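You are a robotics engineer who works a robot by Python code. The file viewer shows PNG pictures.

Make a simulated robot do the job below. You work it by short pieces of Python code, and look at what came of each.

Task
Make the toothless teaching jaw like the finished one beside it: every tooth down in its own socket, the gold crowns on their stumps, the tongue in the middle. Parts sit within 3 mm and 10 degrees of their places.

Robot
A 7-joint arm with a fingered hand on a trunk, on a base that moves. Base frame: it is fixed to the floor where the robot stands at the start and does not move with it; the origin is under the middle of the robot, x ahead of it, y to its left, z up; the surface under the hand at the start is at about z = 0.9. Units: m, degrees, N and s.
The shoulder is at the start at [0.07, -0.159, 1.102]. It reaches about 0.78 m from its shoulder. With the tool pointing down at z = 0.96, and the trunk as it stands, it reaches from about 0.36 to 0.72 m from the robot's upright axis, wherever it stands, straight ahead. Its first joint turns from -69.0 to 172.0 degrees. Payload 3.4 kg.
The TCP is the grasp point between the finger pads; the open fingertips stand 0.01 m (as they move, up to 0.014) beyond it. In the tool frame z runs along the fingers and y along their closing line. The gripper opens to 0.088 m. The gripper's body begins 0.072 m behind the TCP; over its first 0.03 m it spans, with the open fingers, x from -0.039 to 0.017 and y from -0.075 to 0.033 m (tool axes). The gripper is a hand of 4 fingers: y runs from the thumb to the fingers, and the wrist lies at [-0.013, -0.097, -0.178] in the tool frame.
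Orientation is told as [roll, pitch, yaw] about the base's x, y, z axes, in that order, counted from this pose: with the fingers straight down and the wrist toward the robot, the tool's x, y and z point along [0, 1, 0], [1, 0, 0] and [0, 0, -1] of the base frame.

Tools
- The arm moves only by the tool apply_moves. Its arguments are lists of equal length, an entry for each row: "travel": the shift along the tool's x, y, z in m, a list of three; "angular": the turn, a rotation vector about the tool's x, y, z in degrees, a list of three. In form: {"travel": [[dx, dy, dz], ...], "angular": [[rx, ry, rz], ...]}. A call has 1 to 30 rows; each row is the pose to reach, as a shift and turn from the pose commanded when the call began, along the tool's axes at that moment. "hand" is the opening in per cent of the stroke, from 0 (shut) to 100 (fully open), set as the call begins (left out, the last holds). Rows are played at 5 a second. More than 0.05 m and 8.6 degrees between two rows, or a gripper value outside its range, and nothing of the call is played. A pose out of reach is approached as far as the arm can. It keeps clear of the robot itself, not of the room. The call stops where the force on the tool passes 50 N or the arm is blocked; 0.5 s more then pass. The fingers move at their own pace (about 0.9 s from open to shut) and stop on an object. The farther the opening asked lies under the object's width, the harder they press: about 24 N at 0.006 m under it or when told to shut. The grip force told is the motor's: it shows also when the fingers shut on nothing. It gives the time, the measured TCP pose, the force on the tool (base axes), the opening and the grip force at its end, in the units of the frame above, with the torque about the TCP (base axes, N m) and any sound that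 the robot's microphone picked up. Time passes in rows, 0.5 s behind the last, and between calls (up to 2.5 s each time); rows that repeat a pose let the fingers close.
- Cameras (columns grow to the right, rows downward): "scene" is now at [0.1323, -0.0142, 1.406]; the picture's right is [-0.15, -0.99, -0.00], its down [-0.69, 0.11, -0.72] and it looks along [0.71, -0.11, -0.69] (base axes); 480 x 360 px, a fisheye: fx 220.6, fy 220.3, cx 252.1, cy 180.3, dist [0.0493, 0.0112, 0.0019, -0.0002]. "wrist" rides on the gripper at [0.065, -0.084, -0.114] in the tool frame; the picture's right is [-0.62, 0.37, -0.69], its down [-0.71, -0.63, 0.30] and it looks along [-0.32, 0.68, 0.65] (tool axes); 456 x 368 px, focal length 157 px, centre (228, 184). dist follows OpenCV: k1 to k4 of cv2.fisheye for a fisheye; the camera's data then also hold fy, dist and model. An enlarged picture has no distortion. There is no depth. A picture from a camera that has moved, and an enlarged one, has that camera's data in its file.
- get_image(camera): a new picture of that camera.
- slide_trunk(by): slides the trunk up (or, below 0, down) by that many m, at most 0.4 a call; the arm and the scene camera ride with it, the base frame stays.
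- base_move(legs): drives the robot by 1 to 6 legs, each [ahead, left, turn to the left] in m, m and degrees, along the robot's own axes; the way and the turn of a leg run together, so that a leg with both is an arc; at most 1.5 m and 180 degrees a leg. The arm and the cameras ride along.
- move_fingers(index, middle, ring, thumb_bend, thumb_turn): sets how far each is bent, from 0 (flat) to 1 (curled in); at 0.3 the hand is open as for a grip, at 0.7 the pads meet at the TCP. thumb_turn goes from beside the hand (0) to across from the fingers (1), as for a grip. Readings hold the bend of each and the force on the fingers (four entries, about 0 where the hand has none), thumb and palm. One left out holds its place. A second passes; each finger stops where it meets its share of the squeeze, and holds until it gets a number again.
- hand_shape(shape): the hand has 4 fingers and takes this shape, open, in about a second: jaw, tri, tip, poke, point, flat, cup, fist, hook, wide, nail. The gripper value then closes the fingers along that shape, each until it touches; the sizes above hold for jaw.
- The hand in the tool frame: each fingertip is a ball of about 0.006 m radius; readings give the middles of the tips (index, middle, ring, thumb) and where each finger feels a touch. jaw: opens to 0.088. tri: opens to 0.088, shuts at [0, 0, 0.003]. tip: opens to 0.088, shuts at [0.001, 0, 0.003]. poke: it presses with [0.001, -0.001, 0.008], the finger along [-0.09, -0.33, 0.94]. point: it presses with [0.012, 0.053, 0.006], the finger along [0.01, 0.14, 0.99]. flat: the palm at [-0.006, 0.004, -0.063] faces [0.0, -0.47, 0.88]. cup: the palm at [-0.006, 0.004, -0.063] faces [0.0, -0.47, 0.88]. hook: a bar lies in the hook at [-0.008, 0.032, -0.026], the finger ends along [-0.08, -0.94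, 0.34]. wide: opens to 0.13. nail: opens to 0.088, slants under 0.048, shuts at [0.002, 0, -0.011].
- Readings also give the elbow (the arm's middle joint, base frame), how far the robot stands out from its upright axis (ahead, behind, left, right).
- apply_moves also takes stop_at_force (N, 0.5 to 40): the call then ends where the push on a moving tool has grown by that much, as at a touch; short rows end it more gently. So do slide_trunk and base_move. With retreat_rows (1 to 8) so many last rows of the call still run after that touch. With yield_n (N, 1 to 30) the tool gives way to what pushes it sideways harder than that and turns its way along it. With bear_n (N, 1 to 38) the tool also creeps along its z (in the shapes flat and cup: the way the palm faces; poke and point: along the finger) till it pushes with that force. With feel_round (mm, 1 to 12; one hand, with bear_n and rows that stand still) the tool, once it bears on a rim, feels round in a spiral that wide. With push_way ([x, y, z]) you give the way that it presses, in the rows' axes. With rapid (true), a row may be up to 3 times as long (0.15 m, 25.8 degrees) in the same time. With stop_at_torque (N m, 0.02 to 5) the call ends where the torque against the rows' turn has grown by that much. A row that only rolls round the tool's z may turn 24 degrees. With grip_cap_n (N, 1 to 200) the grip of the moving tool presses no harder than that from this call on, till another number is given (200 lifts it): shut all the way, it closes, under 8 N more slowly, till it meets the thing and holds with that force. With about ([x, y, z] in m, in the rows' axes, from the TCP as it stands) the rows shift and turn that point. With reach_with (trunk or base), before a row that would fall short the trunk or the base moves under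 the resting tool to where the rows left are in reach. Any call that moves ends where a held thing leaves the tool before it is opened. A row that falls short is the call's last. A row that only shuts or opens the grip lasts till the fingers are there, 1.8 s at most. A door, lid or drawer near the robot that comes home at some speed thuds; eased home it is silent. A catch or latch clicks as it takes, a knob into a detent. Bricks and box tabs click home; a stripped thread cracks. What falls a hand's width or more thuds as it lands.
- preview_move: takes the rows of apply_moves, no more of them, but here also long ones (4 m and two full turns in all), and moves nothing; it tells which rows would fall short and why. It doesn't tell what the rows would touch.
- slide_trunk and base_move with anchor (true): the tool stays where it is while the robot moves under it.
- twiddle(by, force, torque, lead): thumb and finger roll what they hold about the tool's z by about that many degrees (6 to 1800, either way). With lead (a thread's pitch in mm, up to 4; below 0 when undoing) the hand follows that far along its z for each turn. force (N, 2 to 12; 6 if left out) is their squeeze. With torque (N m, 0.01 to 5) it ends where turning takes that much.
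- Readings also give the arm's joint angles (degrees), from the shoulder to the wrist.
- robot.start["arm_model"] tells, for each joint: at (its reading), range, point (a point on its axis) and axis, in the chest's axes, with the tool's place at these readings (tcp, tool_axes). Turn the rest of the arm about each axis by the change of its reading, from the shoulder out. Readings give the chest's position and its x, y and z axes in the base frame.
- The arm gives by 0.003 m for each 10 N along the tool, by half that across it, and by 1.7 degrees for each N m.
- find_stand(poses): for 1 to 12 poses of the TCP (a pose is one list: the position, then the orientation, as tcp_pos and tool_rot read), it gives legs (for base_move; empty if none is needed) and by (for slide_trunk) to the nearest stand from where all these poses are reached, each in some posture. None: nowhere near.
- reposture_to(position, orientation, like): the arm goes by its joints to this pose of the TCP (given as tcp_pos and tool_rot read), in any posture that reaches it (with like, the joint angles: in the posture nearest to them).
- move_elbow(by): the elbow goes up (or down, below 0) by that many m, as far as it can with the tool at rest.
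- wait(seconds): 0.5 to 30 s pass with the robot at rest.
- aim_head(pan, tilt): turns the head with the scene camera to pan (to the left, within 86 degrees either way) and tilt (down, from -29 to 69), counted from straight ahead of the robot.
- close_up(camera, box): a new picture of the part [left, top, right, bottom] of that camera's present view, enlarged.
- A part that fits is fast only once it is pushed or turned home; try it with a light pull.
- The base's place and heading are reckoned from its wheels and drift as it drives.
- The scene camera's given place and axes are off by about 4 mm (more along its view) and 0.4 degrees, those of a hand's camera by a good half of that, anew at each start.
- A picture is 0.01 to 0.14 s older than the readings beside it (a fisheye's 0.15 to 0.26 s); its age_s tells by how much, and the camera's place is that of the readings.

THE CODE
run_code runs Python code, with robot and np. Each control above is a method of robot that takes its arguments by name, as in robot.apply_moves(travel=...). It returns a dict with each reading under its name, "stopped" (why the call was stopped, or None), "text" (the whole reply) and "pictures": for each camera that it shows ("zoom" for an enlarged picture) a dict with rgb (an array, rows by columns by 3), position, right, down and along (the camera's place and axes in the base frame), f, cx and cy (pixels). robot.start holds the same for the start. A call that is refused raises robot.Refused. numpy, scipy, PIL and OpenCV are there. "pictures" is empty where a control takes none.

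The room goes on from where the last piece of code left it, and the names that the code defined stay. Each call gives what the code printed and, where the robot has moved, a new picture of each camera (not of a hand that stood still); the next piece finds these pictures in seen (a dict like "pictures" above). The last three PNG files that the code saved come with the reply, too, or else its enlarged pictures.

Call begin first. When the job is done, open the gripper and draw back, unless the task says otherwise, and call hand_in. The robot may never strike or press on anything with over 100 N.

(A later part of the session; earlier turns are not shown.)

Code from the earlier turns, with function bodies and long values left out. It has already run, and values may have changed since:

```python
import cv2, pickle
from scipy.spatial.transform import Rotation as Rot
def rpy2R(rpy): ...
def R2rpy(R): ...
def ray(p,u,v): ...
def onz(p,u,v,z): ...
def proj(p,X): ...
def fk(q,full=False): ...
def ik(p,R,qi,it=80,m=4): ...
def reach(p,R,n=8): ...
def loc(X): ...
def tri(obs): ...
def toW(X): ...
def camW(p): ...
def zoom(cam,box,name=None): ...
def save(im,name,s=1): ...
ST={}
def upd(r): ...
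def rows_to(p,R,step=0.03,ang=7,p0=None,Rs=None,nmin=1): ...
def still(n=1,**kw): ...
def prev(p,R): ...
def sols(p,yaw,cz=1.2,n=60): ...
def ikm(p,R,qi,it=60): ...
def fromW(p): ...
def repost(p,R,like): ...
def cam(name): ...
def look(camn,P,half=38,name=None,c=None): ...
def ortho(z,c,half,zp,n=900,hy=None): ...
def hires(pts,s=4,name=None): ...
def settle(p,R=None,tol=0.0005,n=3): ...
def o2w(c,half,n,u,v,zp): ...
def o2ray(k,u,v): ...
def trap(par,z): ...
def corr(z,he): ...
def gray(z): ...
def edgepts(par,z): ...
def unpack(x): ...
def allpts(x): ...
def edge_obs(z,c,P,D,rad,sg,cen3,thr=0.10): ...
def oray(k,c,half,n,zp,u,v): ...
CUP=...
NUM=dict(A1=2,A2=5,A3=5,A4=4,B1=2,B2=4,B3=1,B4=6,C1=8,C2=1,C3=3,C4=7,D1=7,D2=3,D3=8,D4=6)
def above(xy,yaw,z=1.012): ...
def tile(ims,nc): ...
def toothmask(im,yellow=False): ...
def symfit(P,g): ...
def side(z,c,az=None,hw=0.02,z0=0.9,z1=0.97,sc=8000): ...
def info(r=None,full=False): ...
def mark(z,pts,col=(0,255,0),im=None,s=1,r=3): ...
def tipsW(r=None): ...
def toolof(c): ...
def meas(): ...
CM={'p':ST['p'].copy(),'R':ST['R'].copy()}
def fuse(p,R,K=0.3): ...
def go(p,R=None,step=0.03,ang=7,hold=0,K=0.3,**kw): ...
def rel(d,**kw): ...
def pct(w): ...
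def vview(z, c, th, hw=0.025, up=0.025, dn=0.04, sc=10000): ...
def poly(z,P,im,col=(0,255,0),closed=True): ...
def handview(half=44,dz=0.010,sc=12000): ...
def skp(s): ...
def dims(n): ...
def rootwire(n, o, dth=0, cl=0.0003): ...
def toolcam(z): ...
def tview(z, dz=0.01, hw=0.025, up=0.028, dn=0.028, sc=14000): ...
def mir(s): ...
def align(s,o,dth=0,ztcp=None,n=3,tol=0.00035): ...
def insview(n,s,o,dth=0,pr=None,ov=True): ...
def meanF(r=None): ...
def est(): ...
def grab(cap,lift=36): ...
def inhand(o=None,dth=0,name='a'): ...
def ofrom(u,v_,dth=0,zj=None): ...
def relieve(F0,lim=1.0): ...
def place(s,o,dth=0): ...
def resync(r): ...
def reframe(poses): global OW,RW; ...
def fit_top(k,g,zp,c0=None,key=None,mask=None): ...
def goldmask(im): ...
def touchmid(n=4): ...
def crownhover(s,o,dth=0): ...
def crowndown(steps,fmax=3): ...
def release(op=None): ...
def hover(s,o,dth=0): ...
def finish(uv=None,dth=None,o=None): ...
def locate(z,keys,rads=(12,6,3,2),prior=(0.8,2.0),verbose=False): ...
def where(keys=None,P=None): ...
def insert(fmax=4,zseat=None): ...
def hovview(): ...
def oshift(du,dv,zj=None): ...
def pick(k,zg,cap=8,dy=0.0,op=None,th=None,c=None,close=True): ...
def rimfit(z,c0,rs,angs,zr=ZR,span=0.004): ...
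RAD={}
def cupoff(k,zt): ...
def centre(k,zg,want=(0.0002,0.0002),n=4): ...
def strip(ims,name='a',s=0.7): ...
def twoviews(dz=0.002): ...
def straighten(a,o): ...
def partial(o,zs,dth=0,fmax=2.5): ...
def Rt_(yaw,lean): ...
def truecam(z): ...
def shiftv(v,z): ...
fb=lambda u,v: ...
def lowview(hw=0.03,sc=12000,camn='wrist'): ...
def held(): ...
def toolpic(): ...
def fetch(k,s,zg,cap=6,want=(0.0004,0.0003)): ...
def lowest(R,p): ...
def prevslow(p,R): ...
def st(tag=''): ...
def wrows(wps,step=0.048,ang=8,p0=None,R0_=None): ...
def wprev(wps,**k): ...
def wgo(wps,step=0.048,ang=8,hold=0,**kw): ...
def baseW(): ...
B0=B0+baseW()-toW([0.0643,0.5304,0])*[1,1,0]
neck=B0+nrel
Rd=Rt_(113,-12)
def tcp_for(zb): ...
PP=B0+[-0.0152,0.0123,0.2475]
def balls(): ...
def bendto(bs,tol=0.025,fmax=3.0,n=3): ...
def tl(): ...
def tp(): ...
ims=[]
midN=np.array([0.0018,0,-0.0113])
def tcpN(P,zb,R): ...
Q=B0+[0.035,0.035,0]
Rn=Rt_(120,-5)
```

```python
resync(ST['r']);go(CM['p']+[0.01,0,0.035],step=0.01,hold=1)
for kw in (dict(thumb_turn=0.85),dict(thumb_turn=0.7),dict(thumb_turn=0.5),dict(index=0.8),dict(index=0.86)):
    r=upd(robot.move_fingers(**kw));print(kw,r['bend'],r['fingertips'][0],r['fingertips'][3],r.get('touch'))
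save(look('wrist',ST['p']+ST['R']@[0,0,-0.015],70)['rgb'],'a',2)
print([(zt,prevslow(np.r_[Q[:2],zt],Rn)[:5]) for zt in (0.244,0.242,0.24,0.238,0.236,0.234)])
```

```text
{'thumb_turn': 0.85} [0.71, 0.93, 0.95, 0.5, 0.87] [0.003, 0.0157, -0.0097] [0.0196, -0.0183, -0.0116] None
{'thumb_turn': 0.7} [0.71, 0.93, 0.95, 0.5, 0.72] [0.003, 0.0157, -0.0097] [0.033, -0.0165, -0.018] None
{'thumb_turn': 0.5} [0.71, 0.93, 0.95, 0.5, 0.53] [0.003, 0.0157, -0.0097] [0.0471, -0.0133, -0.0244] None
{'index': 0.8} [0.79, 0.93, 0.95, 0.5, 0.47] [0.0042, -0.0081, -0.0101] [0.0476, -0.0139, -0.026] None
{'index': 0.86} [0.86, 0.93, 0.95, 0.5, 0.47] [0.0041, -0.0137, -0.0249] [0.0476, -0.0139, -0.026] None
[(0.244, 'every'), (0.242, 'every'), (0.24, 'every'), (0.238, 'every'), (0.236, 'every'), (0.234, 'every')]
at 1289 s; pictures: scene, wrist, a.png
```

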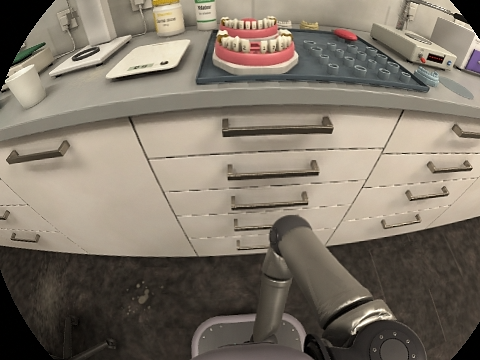

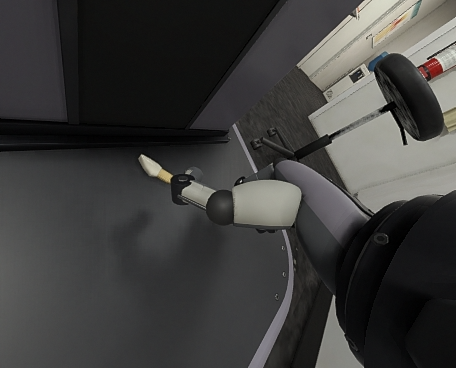

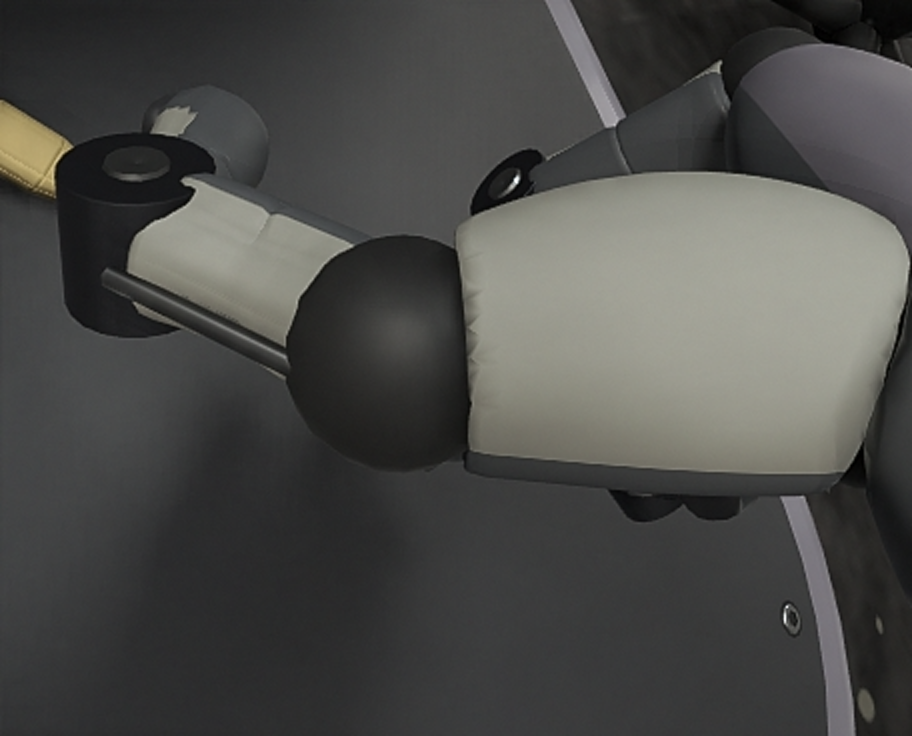

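```python
r=upd(robot.move_fingers(index=0.835,thumb_turn=0.68));print(r['bend'],r['fingertips'][0],r['fingertips'][3])
print([(zt,prevslow(np.r_[Q[:2],zt],Rn)[:5]) for zt in (0.240,0.238,0.236,0.235,0.234)])
still(1,grip_cap_n=5)
r=still(1,hand=pct(0.02));print(r['shape'],r['t'],r['fingertips'][0],r['fingertips'][3])
for i in range(6):
    r=upd(robot.wait(seconds=0.5));print(r['shape'],r['t'],r['fingertips'][0],r['fingertips'][3])
still(3,grip_cap_n=30);info(full=True)
```

```text
[0.83, 0.93, 0.95, 0.5, 0.68] [0.0043, -0.0129, -0.0179] [0.0353, -0.0165, -0.0179]
[(0.24, 'every'), (0.238, 'every'), (0.236, 'every'), (0.235, 'would'), (0.234, 'would')]
nail 1291.5 [0.0024, 0.0162, -0.0098] [0.0015, -0.0166, -0.0115]
nail 1292.0 [0.0024, 0.0162, -0.0098] [0.003, -0.0171, -0.0113]
nail 1292.5 [0.0024, 0.0162, -0.0098] [0.003, -0.0171, -0.0113]
nail 1293.0 [0.0024, 0.0162, -0.0098] [0.003, -0.0171, -0.0113]
nail 1293.5 [0.0024, 0.0162, -0.0098] [0.003, -0.0171, -0.0113]
nail 1294.0 [0.0024, 0.0162, -0.0098] [0.003, -0.0171, -0.0113]
nail 1294.5 [0.0024, 0.0162, -0.0098] [0.003, -0.0171, -0.0113]
p [-51.3  43.3 280.4] rpy [  5.3  -0.1 119.8] F [-0.6 -0.9  0.6] w 0.0194 gf 0.1 stop None
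    ['mean force: [0.22, 0.03, -0.21]']
   q [70.8, -8.6, 18.7, 117.7, -23.0, 29.4, -93.9] tips [0.0024, 0.0162, -0.0098] [0.003, -0.0171, -0.0113] ff [0.0, 0.0, 0.0, 0.0, 0.0, 0.0] trunk 0.442
at 1295 s; pictures: scene, wrist
```

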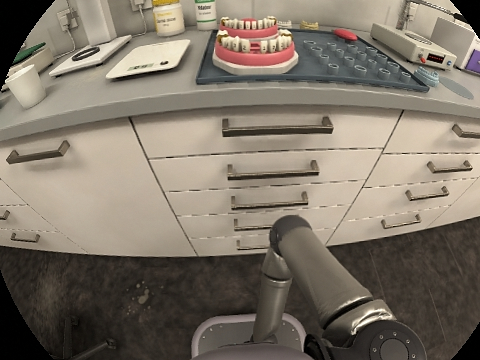

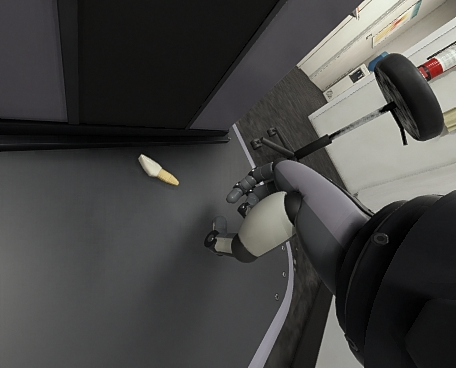

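```python
z=look('wrist',neck,34,'deck3');im=ortho(z,neck,0.03,0.2495,900)
for i in range(0,900,75):
    cv2.line(im,(i,0),(i,8),(255,255,0),1);cv2.line(im,(0,i),(8,i),(255,255,0),1)
save(im,'a');print(z['position']-B0)
```

```text
[ 0.0397 -0.0659  0.3995]
at 1295 s; pictures: a.png
```

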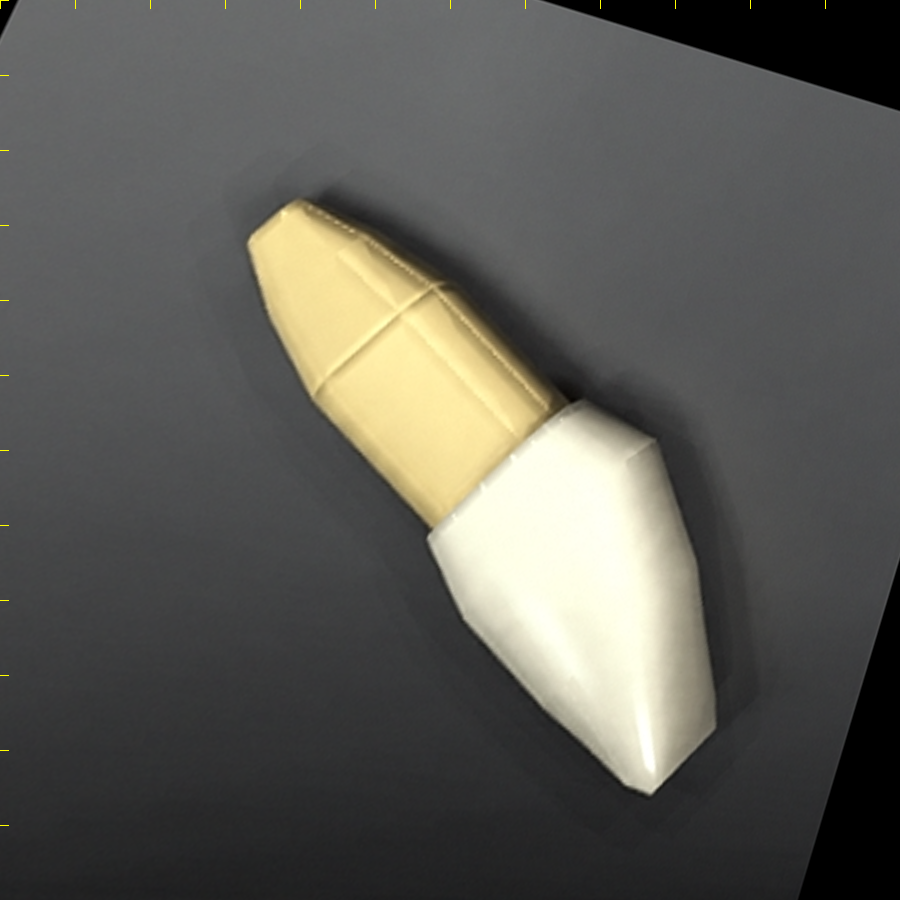

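```python
PP=B0+[-0.0153,0.0092,0.249];ax=np.array([np.cos(np.radians(42.6)),np.sin(np.radians(42.6)),0]);Q=PP+0.036*ax
Rn=Rt_(130,-3)@Rot.from_euler('x',-4,degrees=True).as_matrix();midN=np.array([0.0025,0,-0.011])
print([(Rn@np.array(t))[2].round(4) for t in ([0.0025,0.012,-0.0102],[0.0025,-0.012,-0.012])],prevslow(tcpN(PP,0.257,Rn),Rn))
go(tcpN(Q,0.275,Rn),Rn,step=0.012,hold=1)
r=upd(robot.move_fingers(index=0.835,thumb_turn=0.7))
go(tcpN(Q,0.258,Rn),Rn,step=0.005,hold=2,stop_at_force=2,K=0)
go(tcpN(Q,0.2528,Rn),Rn,step=0.002,hold=3,stop_at_force=2,K=0);info();print(balls())
r=still(3,hand=pct(0.024),grip_cap_n=8);info(full=True);print(balls())
d=CM['R'].T@(-ax);print(robot.preview_move(travel=[(d*0.004*(i+1)).tolist() for i in range(9)],angular=[[0,0,0]]*9)['text'][:300])
save(look('wrist',ST['p']+ST['R']@[0.012,0,-0.008],45)['rgb'],'a',2)
```

```text
[np.float64(0.0111), np.float64(0.0112)] every row is in reach
p [-84.5  44.6 241. ] rpy [  2.8  -4.  129.7] F [ 0.1  0.9 -0.5] w 0.0147 gf 0.1 stop None
    ['mean force: [0.21, -0.23, -0.23]']
[[17.8, 25.1, 258.5], [-0.8, 2.0, 258.1]]
p [-84.5  44.7 241. ] rpy [  2.8  -4.  129.7] F [0.2 1.1 0.1] w 0.0249 gf 0.2 stop None
    ['mean force: [-0.05, -0.07, 0.27]']
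   q [61.2, -9.6, 16.0, 107.1, -32.7, 23.8, -96.1] tips [0.0012, 0.0176, -0.0111] [0.001, -0.0185, -0.012] ff [0.0, 0.1, 0.1, 0.0, 0.0, 0.0] trunk 0.442
[[0.9, 49.4, 253.3], [24.1, 21.8, 251.7]]
every row is in reach
fingertips at the last pose, as now bent (base frame): [[0.157, 0.43, 0.253], [0.173, 0.411, 0.28], [0.187, 0.411, 0.286], [0.167, 0.395, 0.252]]
at 1302 s; pictures: scene, wrist, a.png
```

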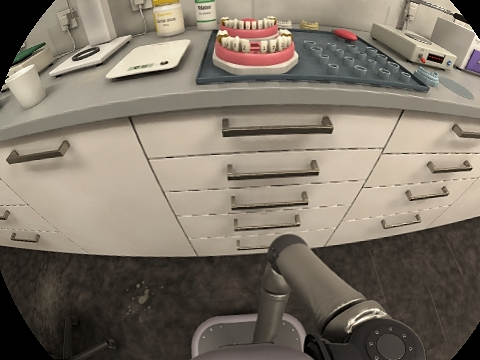

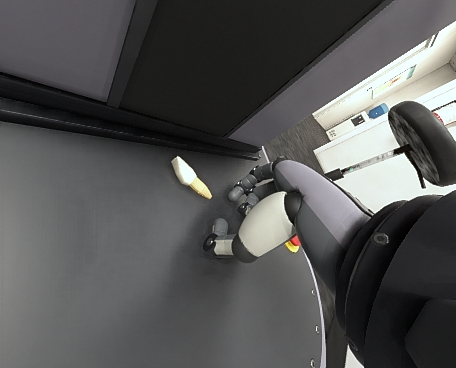

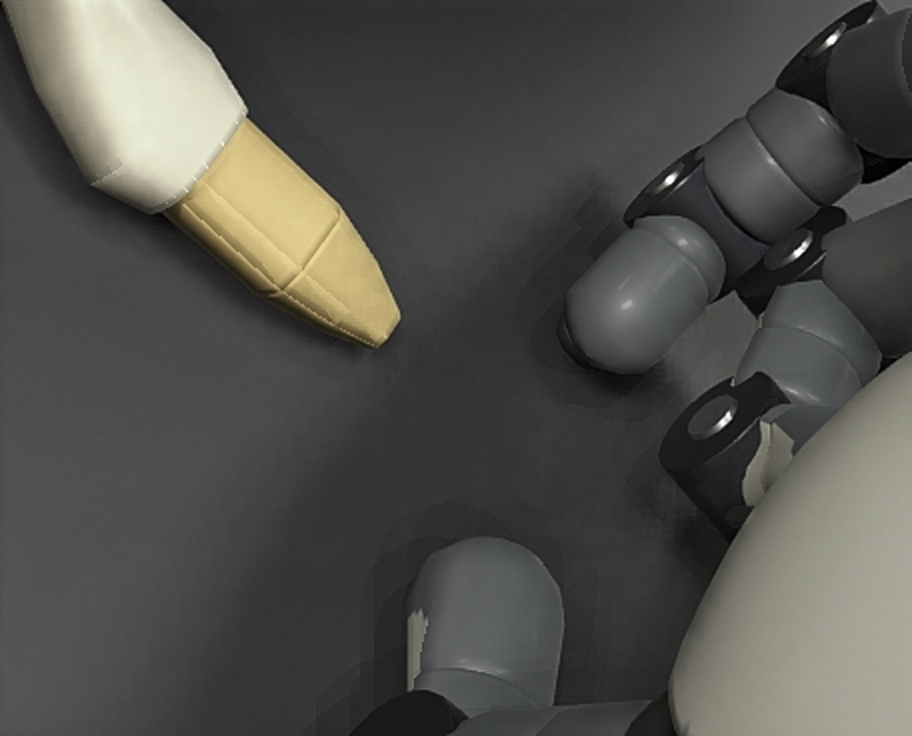

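```python
r=still(1,grip_cap_n=30);r=upd(robot.move_fingers(index=0.835,thumb_turn=0.7))
Rn=Rt_(130,-3)@Rot.from_euler('x',-3,degrees=True).as_matrix()
go(tcpN(Q,0.2516,Rn),Rn,step=0.002,hold=3,stop_at_force=2,K=0);info()
r=still(4,hand=pct(0.021),grip_cap_n=8);info(full=True);print(balls())
save(look('wrist',ST['p']+ST['R']@[0.012,0,-0.008],45)['rgb'],'a',2)
```

```text
p [-84.9  43.5 239.3] rpy [  2.8  -2.9 129.8] F [-0.3  0.6 -0.3] w 0.0155 gf 0.1 stop None
    ['mean force: [-0.1, -0.1, -0.06]']
p [-84.3  43.2 241. ] rpy [  2.8  -2.8 129.8] F [1.3 1.  3.5] w 0.0216 gf 0.0 stop None
    ['mean force: [-0.04, 0.12, 1.58]', 'touch: [-, -, -, [-0.0014, -0.0194, -0.0051]]']
   q [61.6, -11.5, 15.3, 107.4, -30.5, 25.0, -96.3] tips [0.0028, 0.0157, -0.0097] [0.0003, -0.0186, -0.0126] ff [0.1, 0.0, 0.1, 0.0, 0.1, 0.1] trunk 0.442
[[0.7, 45.6, 251.6], [24.8, 20.9, 252.7]]
at 1307 s; pictures: scene, wrist, a.png
```

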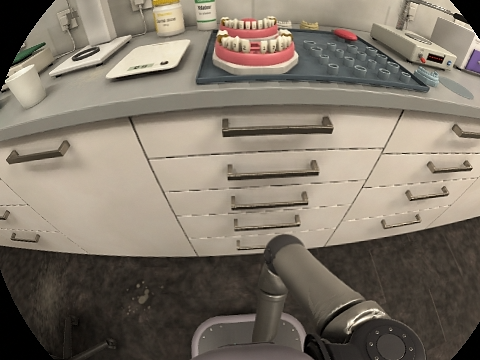

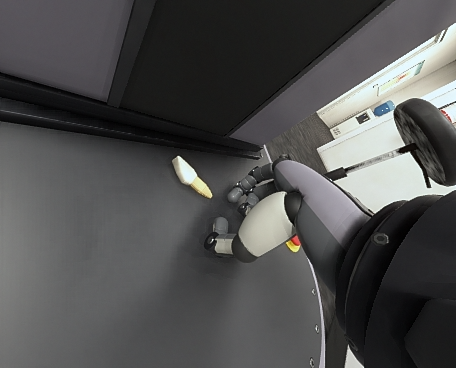

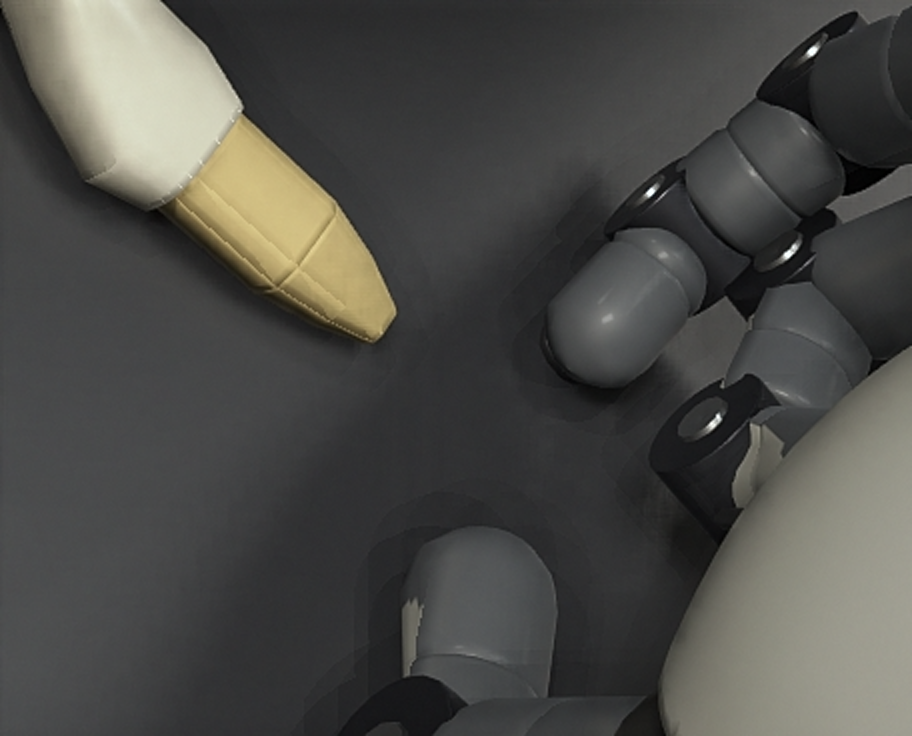

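```python
go(tcpN(PP+0.012*ax,0.2518,Rn),Rn,step=0.004,hold=1,stop_at_force=4,K=0);info();print(balls());i1=look('wrist',ST['p']+ST['R']@[0.006,0,-0.008],34)['rgb']
if not ST['r']['stopped']:
    go(tcpN(PP+0.001*ax,0.2518,Rn),Rn,step=0.003,hold=3,stop_at_force=4,K=0);info(full=True);print(balls())
save(np.hstack([i1,look('wrist',ST['p']+ST['R']@[0.006,0,-0.008],34)['rgb']]),'a',2)
```

```text
p [-100.8   28.1  240.7] rpy [  2.8  -2.8 129.8] F [0.6 0.9 4.1] w 0.0209 gf 0.0 stop None
    ['touch: [-, -, -, [-0.0006, -0.0174, -0.0046]]']
[[-15.8, 30.5, 251.3], [6.3, 6.6, 251.2]]
p [-109.7   17.9  240.1] rpy [  2.8  -2.9 129.8] F [-0.1 -0.8  0.4] w 0.0213 gf 0.1 stop None
    ['mean force: [-0.06, -0.27, 0.77]', 'touch: [-, -, -, [0.0002, -0.018, -0.005]]']
   q [58.2, -9.9, 12.2, 109.7, -31.1, 30.2, -99.0] tips [0.0028, 0.0157, -0.0097] [0.0023, -0.0183, -0.0107] ff [0.1, 0.1, 0.1, 0.0, 0.0, 0.1] trunk 0.442
[[-24.6, 20.3, 250.7], [-2.5, -5.5, 250.0]]
at 1310 s; pictures: scene, wrist, a.png
```

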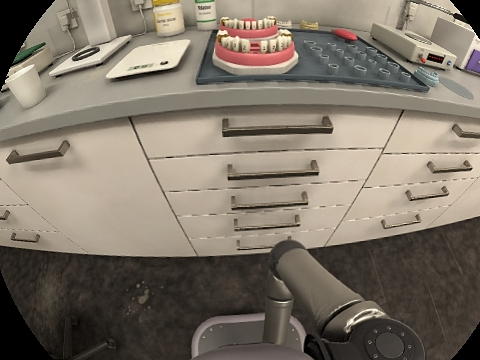

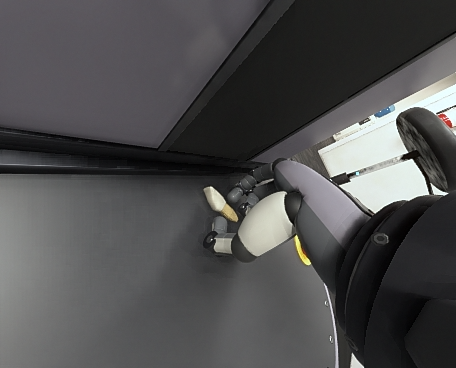

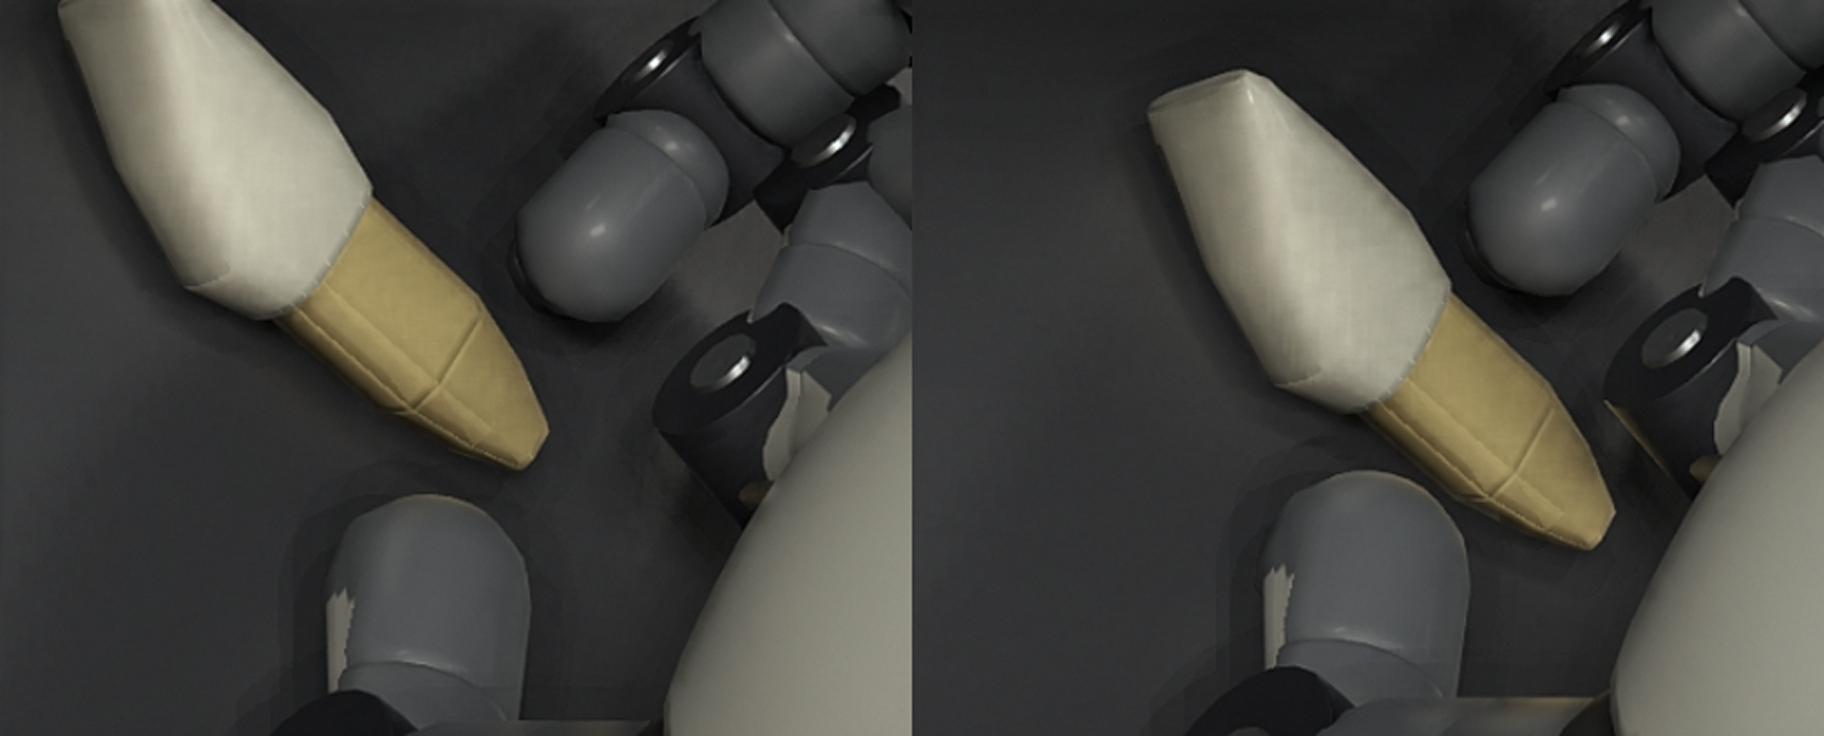

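```python
def tp(): return look('wrist',ST['p']+ST['R']@[0.006,0,-0.009],28)['rgb']
r=still(5,hand=0,grip_cap_n=5);tl();print(ST['F'].round(1));ims=[tp()]
go(CM['p']+[0,0,0.008],step=0.004,hold=1,K=0);tl();ims.append(tp())
for i in range(2):
    upd(robot.wait(seconds=4));tl();ims.append(tp())
save(np.hstack(ims),'a')
```

```text
t 1312.4 w 0.0048 gf 5.2 ff 4.5 4.4 touch [0.002, 0.0033, -0.0097] [0.0022, -0.008, -0.0122] tips [0.0028, 0.0074, -0.0105] [0.002, -0.0116, -0.0125] None
[-0.8  0.4  1.4]
t 1313.6 w 0.0046 gf 5.0 ff 4.2 4.2 touch [0.0022, 0.0041, -0.0101] [0.0023, -0.0072, -0.0118] tips [0.0033, 0.0061, -0.0102] [0.002, -0.0116, -0.0125] None
t 1317.6 w 0.0046 gf 5.3 ff 4.1 4.1 touch [0.0027, 0.0018, -0.0102] [0.0028, -0.0074, -0.0124] tips [0.0033, 0.0061, -0.0102] [0.0043, -0.0121, -0.0116] None
t 1321.6 w 0.0046 gf 4.6 ff 4.1 4.1 touch [0.0025, 0.0022, -0.0097] [0.0033, -0.0075, -0.0117] tips [0.0033, 0.0061, -0.0102] [0.0043, -0.0121, -0.0116] None
at 1322 s; pictures: scene, wrist, a.png
```

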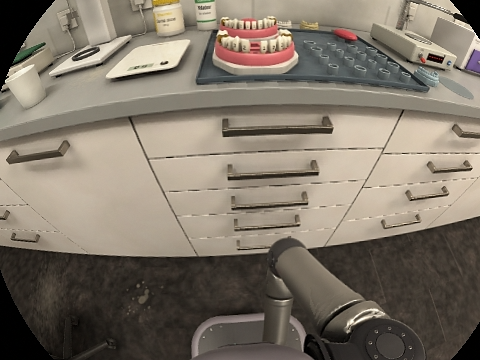

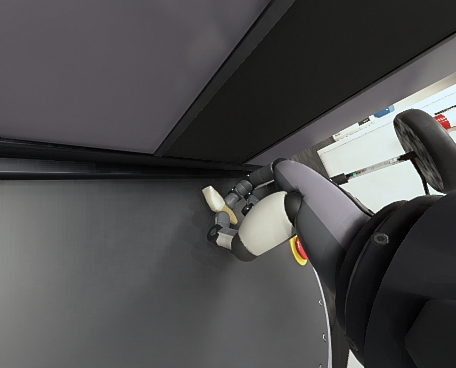

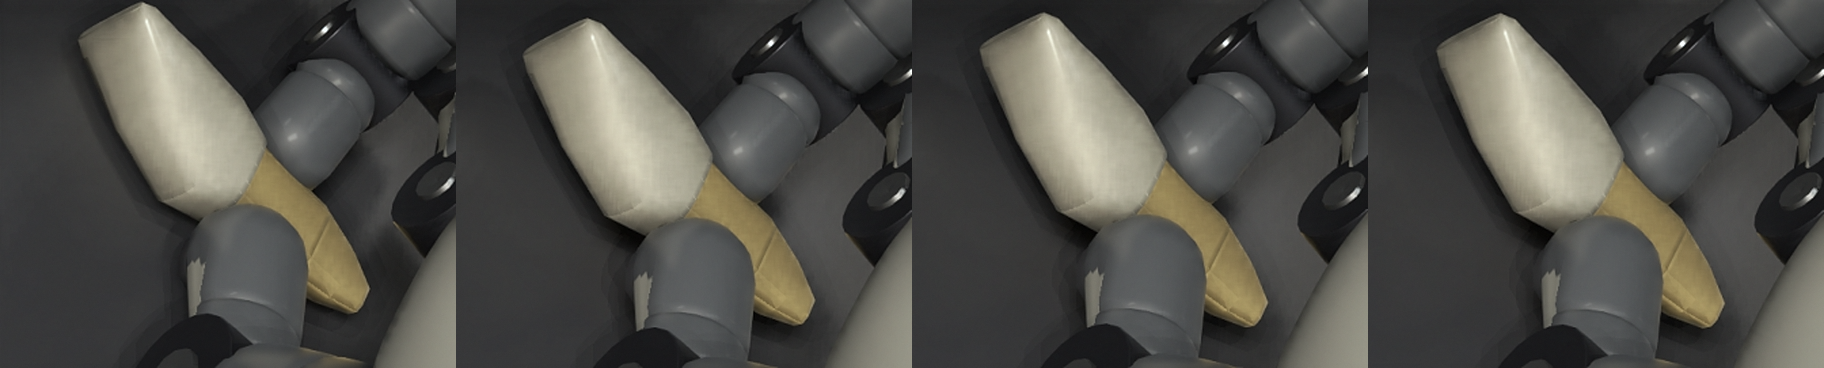

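```python
def okk():
    tl();r=ST['r'];return not r['stopped'] and r['grip_width']>0.003
ims=[tp()]
def carry():
    wgo([(B0+[0.0,0.012,0.275],Rn),(B0+[0.12,0.01,0.31],112)],step=0.03)
    if not okk(): return
    upd(robot.slide_trunk(by=0.375));resync(ST['r']);st()
    if not okk(): return
    ims.append(tp())
    wgo([(B0+[0.2,0.02,0.71],112),(B0+[0.3,0.03,0.80],105),(B0+[0.37,0.0,1.0],90),(B0+[0.40,-0.12,1.01],75),(B0+[0.60,-0.27,1.0],45)]);st()
    if not okk(): return
    ims.append(tp())
carry();save(np.hstack(ims),'a')
```

```text
t 1323.5 w 0.0046 gf 5.0 ff 4.2 4.1 touch [0.0033, 0.0023, -0.0097] [0.0028, -0.0069, -0.0116] tips [0.0033, 0.0061, -0.0102] [0.0043, -0.0121, -0.0116] None
 t 1329.2 rel [121.   9. 683.] rpy [ -0.   0. 112.] elb [ 339. -168. 1084.] out 0.412 q [81, 5, 19, 125, -30, 30, -92] ch 1.1497 None
t 1329.2 w 0.0045 gf 5.2 ff 4.1 4.2 touch [0.0032, 0.0021, -0.01] [0.0027, -0.0064, -0.0114] tips [0.0033, 0.0061, -0.0102] [0.0043, -0.0121, -0.0116] None
 t 1334.3 rel [ 599. -271. 1000.] rpy [-0. -0. 45.] elb [ 258. -329. 1265.] out 0.648 q [128, 40, 21, 67, -9, -47, -65] ch 1.1503 None
t 1334.3 w 0.0036 gf 5.4 ff 4.2 4.2 touch [0.0027, 0.0024, -0.0099] [0.0015, -0.0068, -0.0099] tips [0.0033, 0.0061, -0.0102] [0.0018, -0.0124, -0.011] None
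at 1334 s; pictures: scene, wrist, a.png
```

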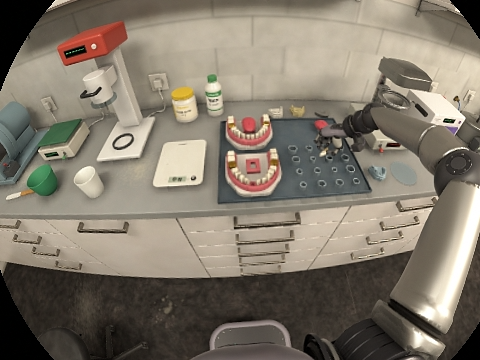

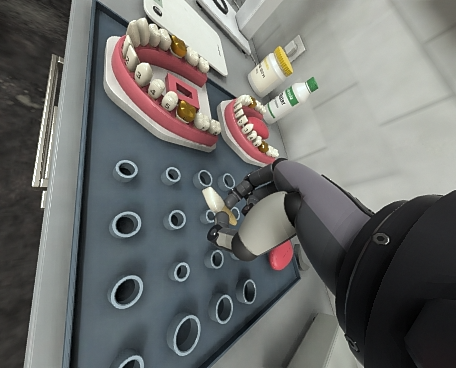

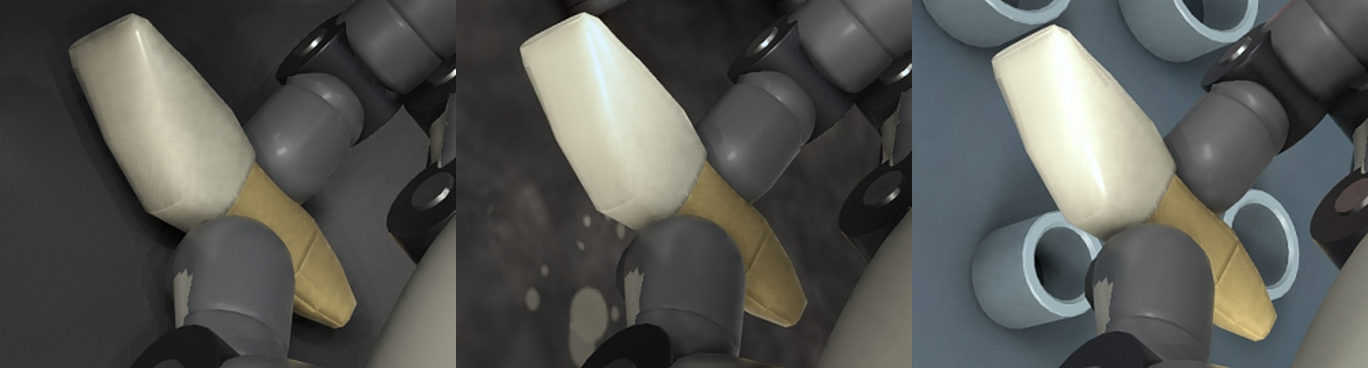

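```python
Y=20
print(wprev([(B0+[0.675,-0.25,0.94],Y),(B0+[0.675,-0.25,0.905],Y)]))
def land():
    wgo([(B0+[0.675,-0.25,0.938],Y)],step=0.04)
    if not okk(): return
    resync(robot.base_move(legs=[[0.10,0,0]]));info()
    if not okk(): return
    go([*CM['p'][:2],0.912],step=0.012);tl()
    go([*CM['p'][:2],0.902],step=0.003,hold=1,stop_at_force=2,K=0);tl();info()
land();save(tp(),'a',2)
```

```text
(5, 'every row is in reach')
t 1335.8 w 0.0036 gf 4.8 ff 4.1 4.2 touch [0.0032, 0.0017, -0.0102] [0.0011, -0.0076, -0.0108] tips [0.0033, 0.0061, -0.0102] [0.0018, -0.0124, -0.011] None
p [ 679.4 -240.3  938.6] rpy [ 0.1  0.1 20.2] F [-0.6  0.5  0.2] w 0.0036 gf 5.2 stop None
    ['touch: [[0.0031, 0.0022, -0.0097], -, -, [0.0021, -0.0066, -0.0108]]']
t 1337.3 w 0.0036 gf 5.2 ff 4.2 4.2 touch [0.0031, 0.0022, -0.0097] [0.0021, -0.0066, -0.0108] tips [0.0033, 0.0061, -0.0102] [0.0018, -0.0124, -0.011] None
t 1338.5 w 0.0036 gf 5.0 ff 4.3 4.1 touch [0.0036, 0.0025, -0.0096] [0.0016, -0.007, -0.0113] tips [0.0033, 0.0061, -0.0102] [0.0018, -0.0124, -0.011] None
t 1339.6 w 0.0036 gf 5.0 ff 4.2 4.3 touch [0.003, 0.0027, -0.01] [0.0033, -0.0077, -0.0111] tips [0.0033, 0.0061, -0.0102] [0.0018, -0.0124, -0.011] None
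p [ 679.5 -240.9  903.7] rpy [ 0.   0.  20.2] F [-0.6 -0.4  1.3] w 0.0036 gf 5.0 stop None
    ['touch: [[0.003, 0.0027, -0.01], -, -, [0.0033, -0.0077, -0.0111]]']
at 1340 s; pictures: scene, wrist, a.png
```

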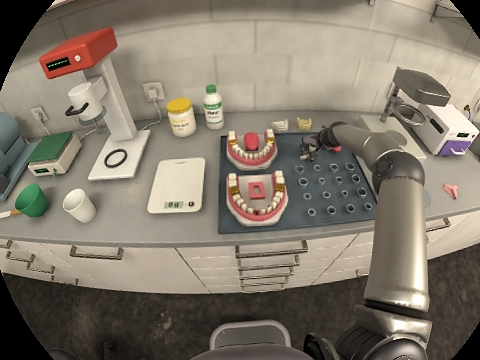

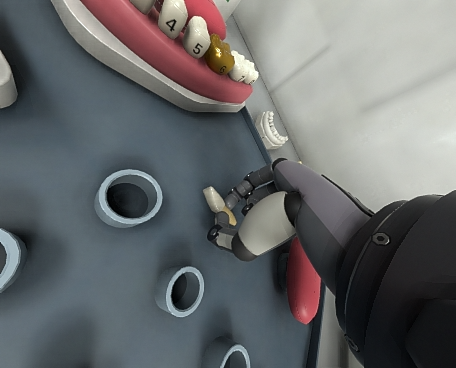

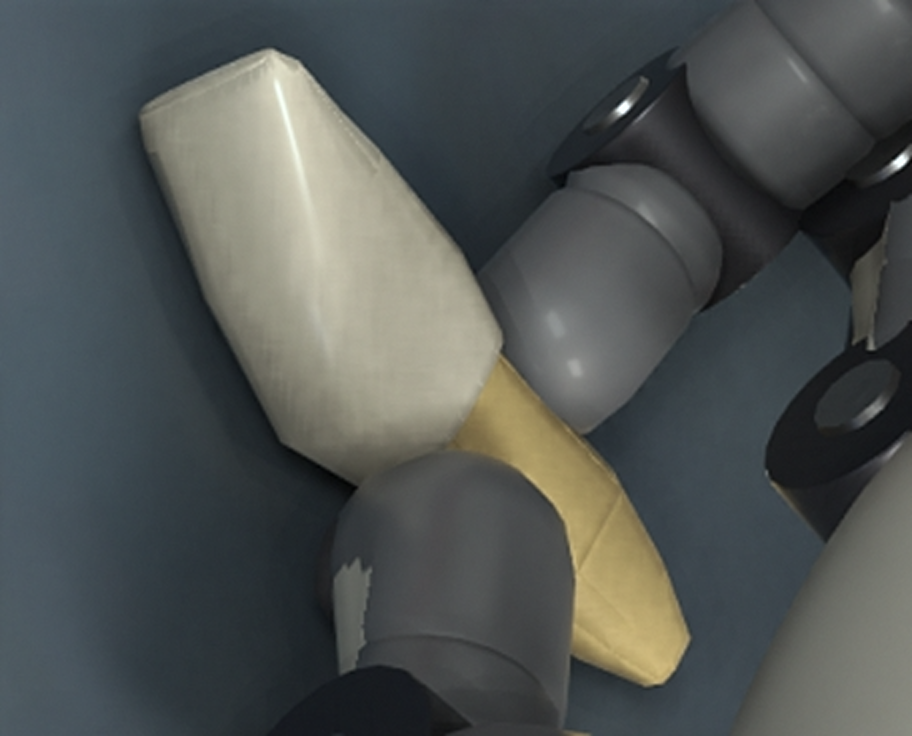

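```python
go([*CM['p'][:2],0.909],step=0.004);go([0.676,-0.272,0.909],30,step=0.012);tl()
go([0.676,-0.272,0.9035],step=0.003,hold=1,stop_at_force=2,K=0);tl();info()
still(4,hand=pct(0.022),grip_cap_n=8);tl();i1=tp()
go([0.676,-0.272,0.945],step=0.008,hold=1);i2=look('wrist',[0.676,-0.27,0.914],30)['rgb']
save(np.hstack([i1,i2]),'a',2);print({k:round(v*2e3,1) for k,v in RAD.items()},NUM)
```

```text
t 1341.8 w 0.0037 gf 5.0 ff 4.1 4.4 touch [0.0024, 0.0031, -0.01] [0.0038, -0.007, -0.0104] tips [0.0033, 0.0061, -0.0102] [0.0018, -0.0124, -0.011] None
t 1342.7 w 0.0037 gf 5.1 ff 4.3 4.4 touch [0.0027, 0.0027, -0.0102] [0.0024, -0.007, -0.011] tips [0.0033, 0.0061, -0.0102] [0.0018, -0.0124, -0.011] None
p [ 674.3 -273.6  904.3] rpy [ 0.1  0.2 30. ] F [-0.4 -0.3  0.9] w 0.0037 gf 5.1 stop None
    ['touch: [[0.0027, 0.0027, -0.0102], -, -, [0.0024, -0.007, -0.011]]']
t 1344.4 w 0.0206 gf 0.0 ff 0.0 0.0 touch None None tips [0.002, 0.017, -0.01] [0.0016, -0.0188, -0.0113] None
{'B3': np.float64(19.8), 'C2': np.float64(19.6), 'B1': np.float64(21.6), 'D2': np.float64(24.0), 'B2': np.float64(23.6), 'A2': np.float64(25.8)} {'A1': 2, 'A2': 5, 'A3': 5, 'A4': 4, 'B1': 2, 'B2': 4, 'B3': 1, 'B4': 6, 'C1': 8, 'C2': 1, 'C3': 3, 'C4': 7, 'D1': 7, 'D2': 3, 'D3': 8, 'D4': 6}
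at 1346 s; pictures: scene, wrist, a.png
```

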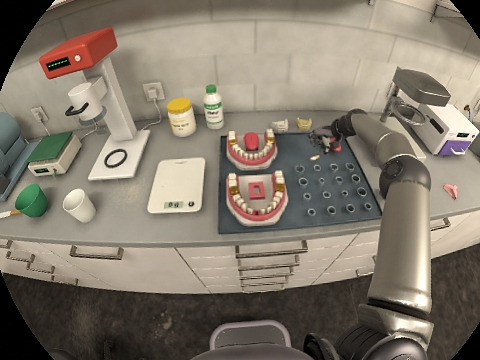

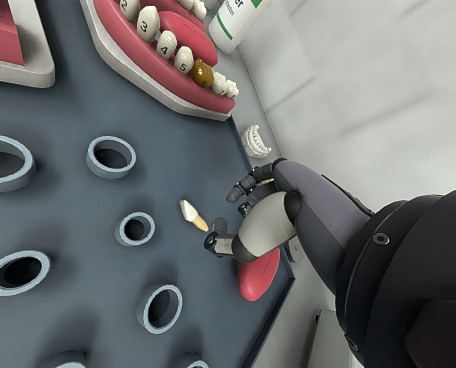

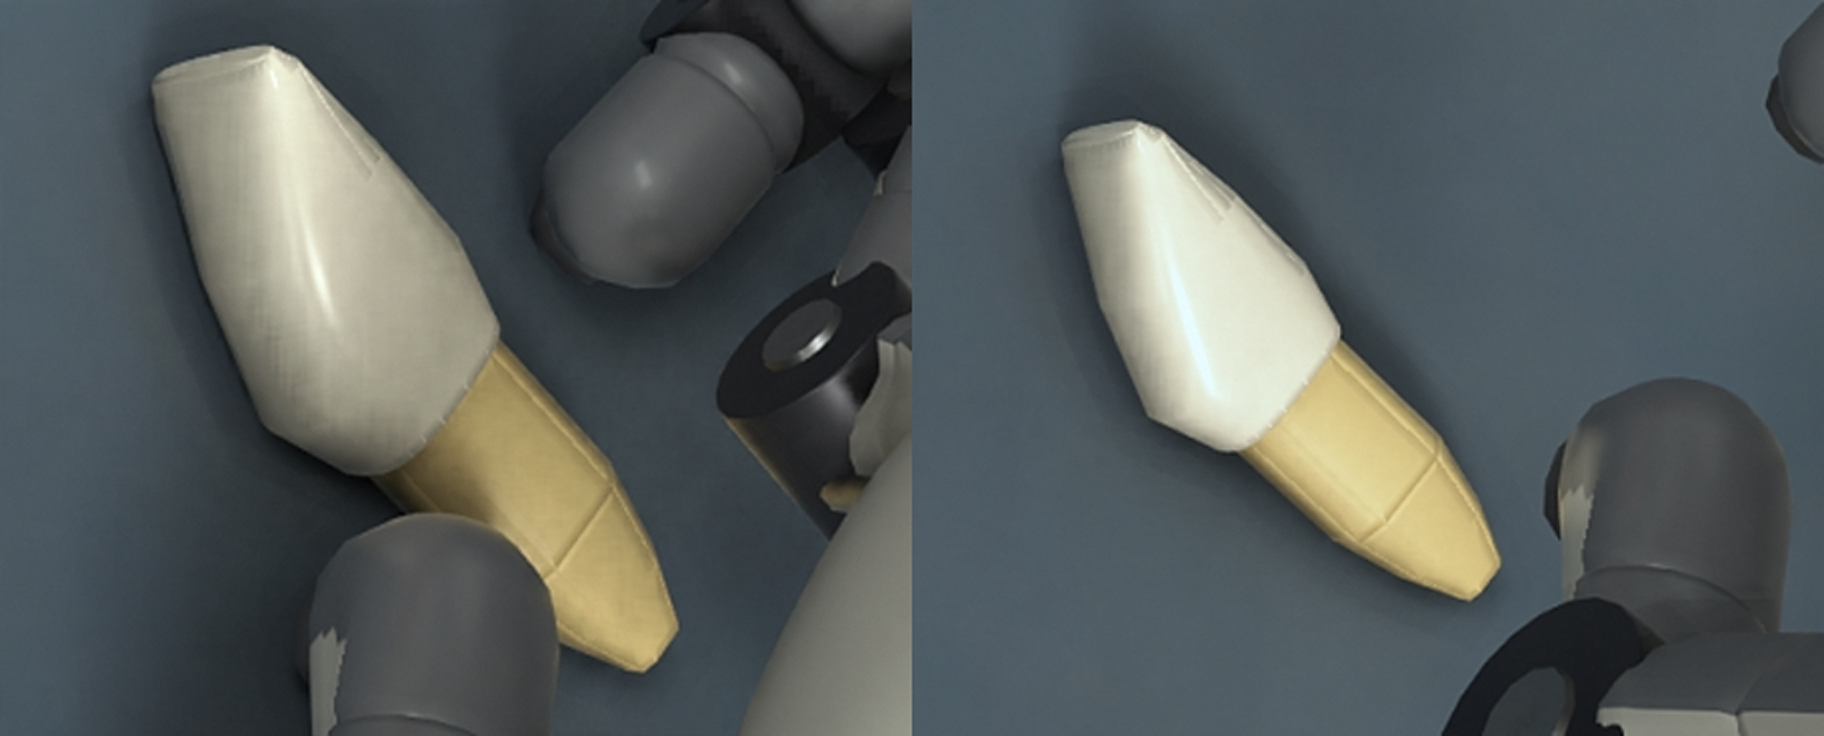

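```python
go([0.66,-0.27,1.03],30)
reframe([([0.55,-0.07,1.03],45),([0.53,-0.08,1.03],10),([0.53,-0.05,1.03],75),([0.53,-0.08,1.03],30)])
print('chest',toW(ST['r']['chest position']),CUP['B3'],CUP['C2'])
PT=np.array([0.672,-0.27,0.914])
go(above(PT,-75,1.0),-75,hold=2);z=look('wrist',PT,30,'lie1');im=ortho(z,PT,0.03,0.914,900)
for i in range(0,900,75):
    cv2.line(im,(i,0),(i,8),(255,255,0),1);cv2.line(im,(0,i),(8,i),(255,255,0),1)
save(im,'a');print(z['position'])
```

```text
(61, 0.23) [ 3.8  0.6 -0.5] 0.15
(67, 0.22) [ 4.6 -0.1 -0.3] 0.67
(62, 0.07) [4.  0.7 0.7] 0.1
(72, 0.25) [3.5 0.9 0.3] 0.14
shift [4.  0.5 0. ] 0.26
(67, 0.24) [-0.5  0.4 -0.5] -0.07
(69, 0.2) [-1.   0.3  0.4] -0.1
(62, 0.02) [-0.   0.7 -0.9] -0.03
(72, 0.24) [ 0.1 -0.1 -0.1] -0.04
shift [-0.4  0.3  0. ] -0.06
chest [0.0039 0.0074 1.1507] [ 0.5039 -0.3202] [ 0.56   -0.2587]
[ 0.6728 -0.2701  1.1142]
at 1368 s; pictures: scene, wrist, a.png
```

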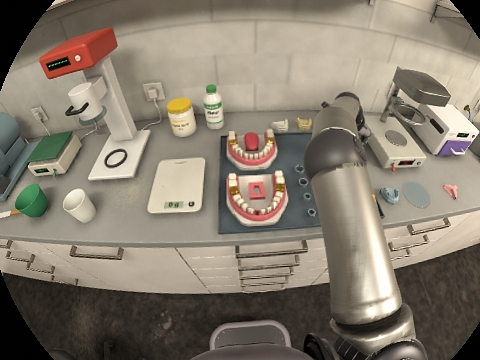

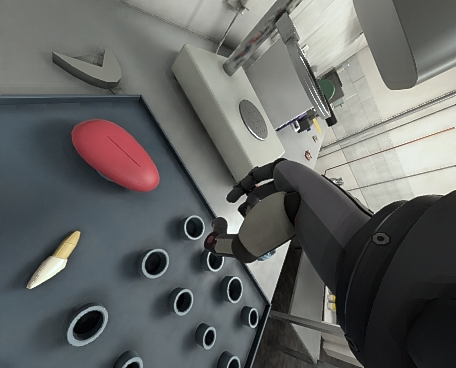

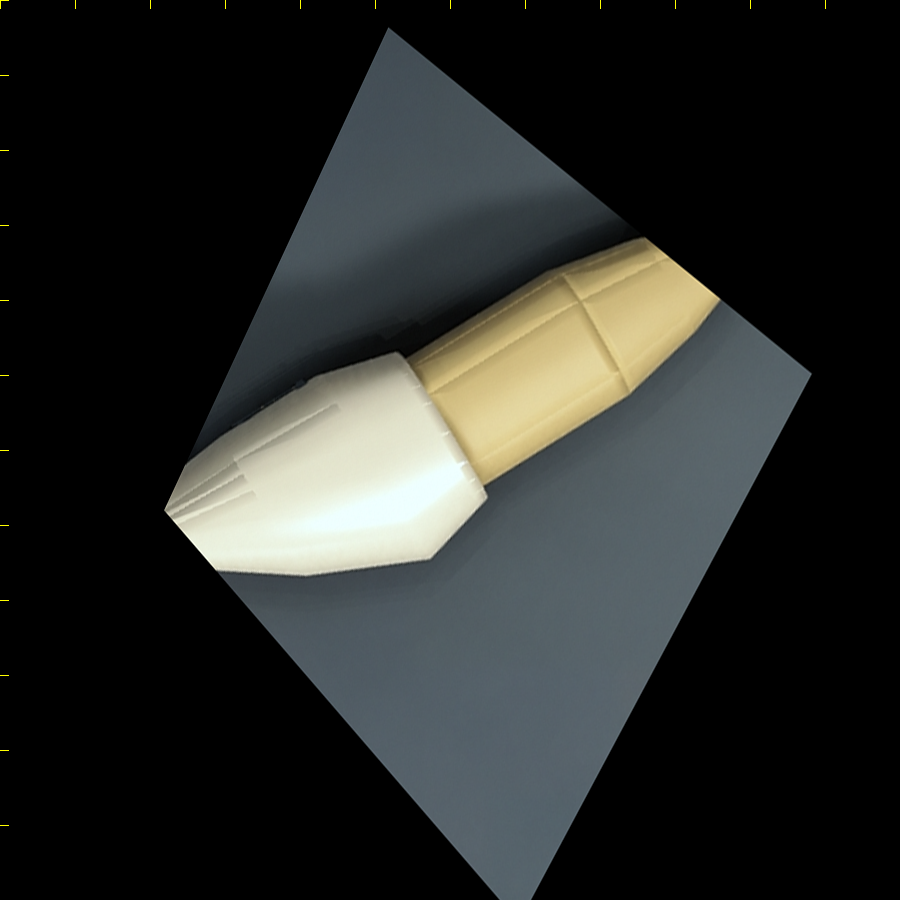

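```python
PP=np.array([0.6753,-0.2724,0.914])
Rp=Rt_(31,38)@Rot.from_euler('x',-2,degrees=True).as_matrix()
go([0.66,-0.28,1.02],31)
print(prev(tcpN(PP,0.965,Rp),Rp)[:200],prev(tcpN(PP,0.914,Rp),Rp)[:200])
go(tcpN(PP,0.965,Rp),Rp,step=0.012,ang=5,hold=2,stop_at_force=4);info(full=True)
cw=cam('wrist');print(cw['position'])
z=look('scene',cw['position'],40,'camhouse');im=z['rgb'].copy();u,v=proj(z,cw['position']);cv2.circle(im,(int(u),int(v)),4,(255,0,0),1);save(im,'a',2);print(z['position'],z['f'])
```

```text
every row is in reach
fingertips at the last pose, as now bent (base frame): [[0.757, -0.186, 0.965], [0.736, -0.177, 0.993], [0.733, -0.184, 1.007], [0.723, -0.19, 0.965]] every row is in reach
fingertips at the last pose, as now bent (base frame): [[0.757, -0.186, 0.914], [0.735, -0.177, 0.942], [0.733, -0.185, 0.956], [0.723, -0.19, 0.914]]
p [ 680.2 -279.8  958.8] rpy [-38.   -1.4  32. ] F [0.1 0.4 0.2] w 0.0206 gf 0.1 stop None
    ['mean force: [0.32, -0.62, -0.08]']
   q [125.9, 15.3, -1.5, 78.8, -2.9, 5.7, -58.1] tips [0.002, 0.017, -0.01] [0.0016, -0.0188, -0.0113] ff [0.1, 0.0, 0.1, 0.0, 0.1, 0.0] trunk 0.066
[ 0.5442 -0.2227  1.0075]
[0.1319 0.0018 1.4467] 1178.4
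at 1376 s; pictures: scene, wrist, a.png
```

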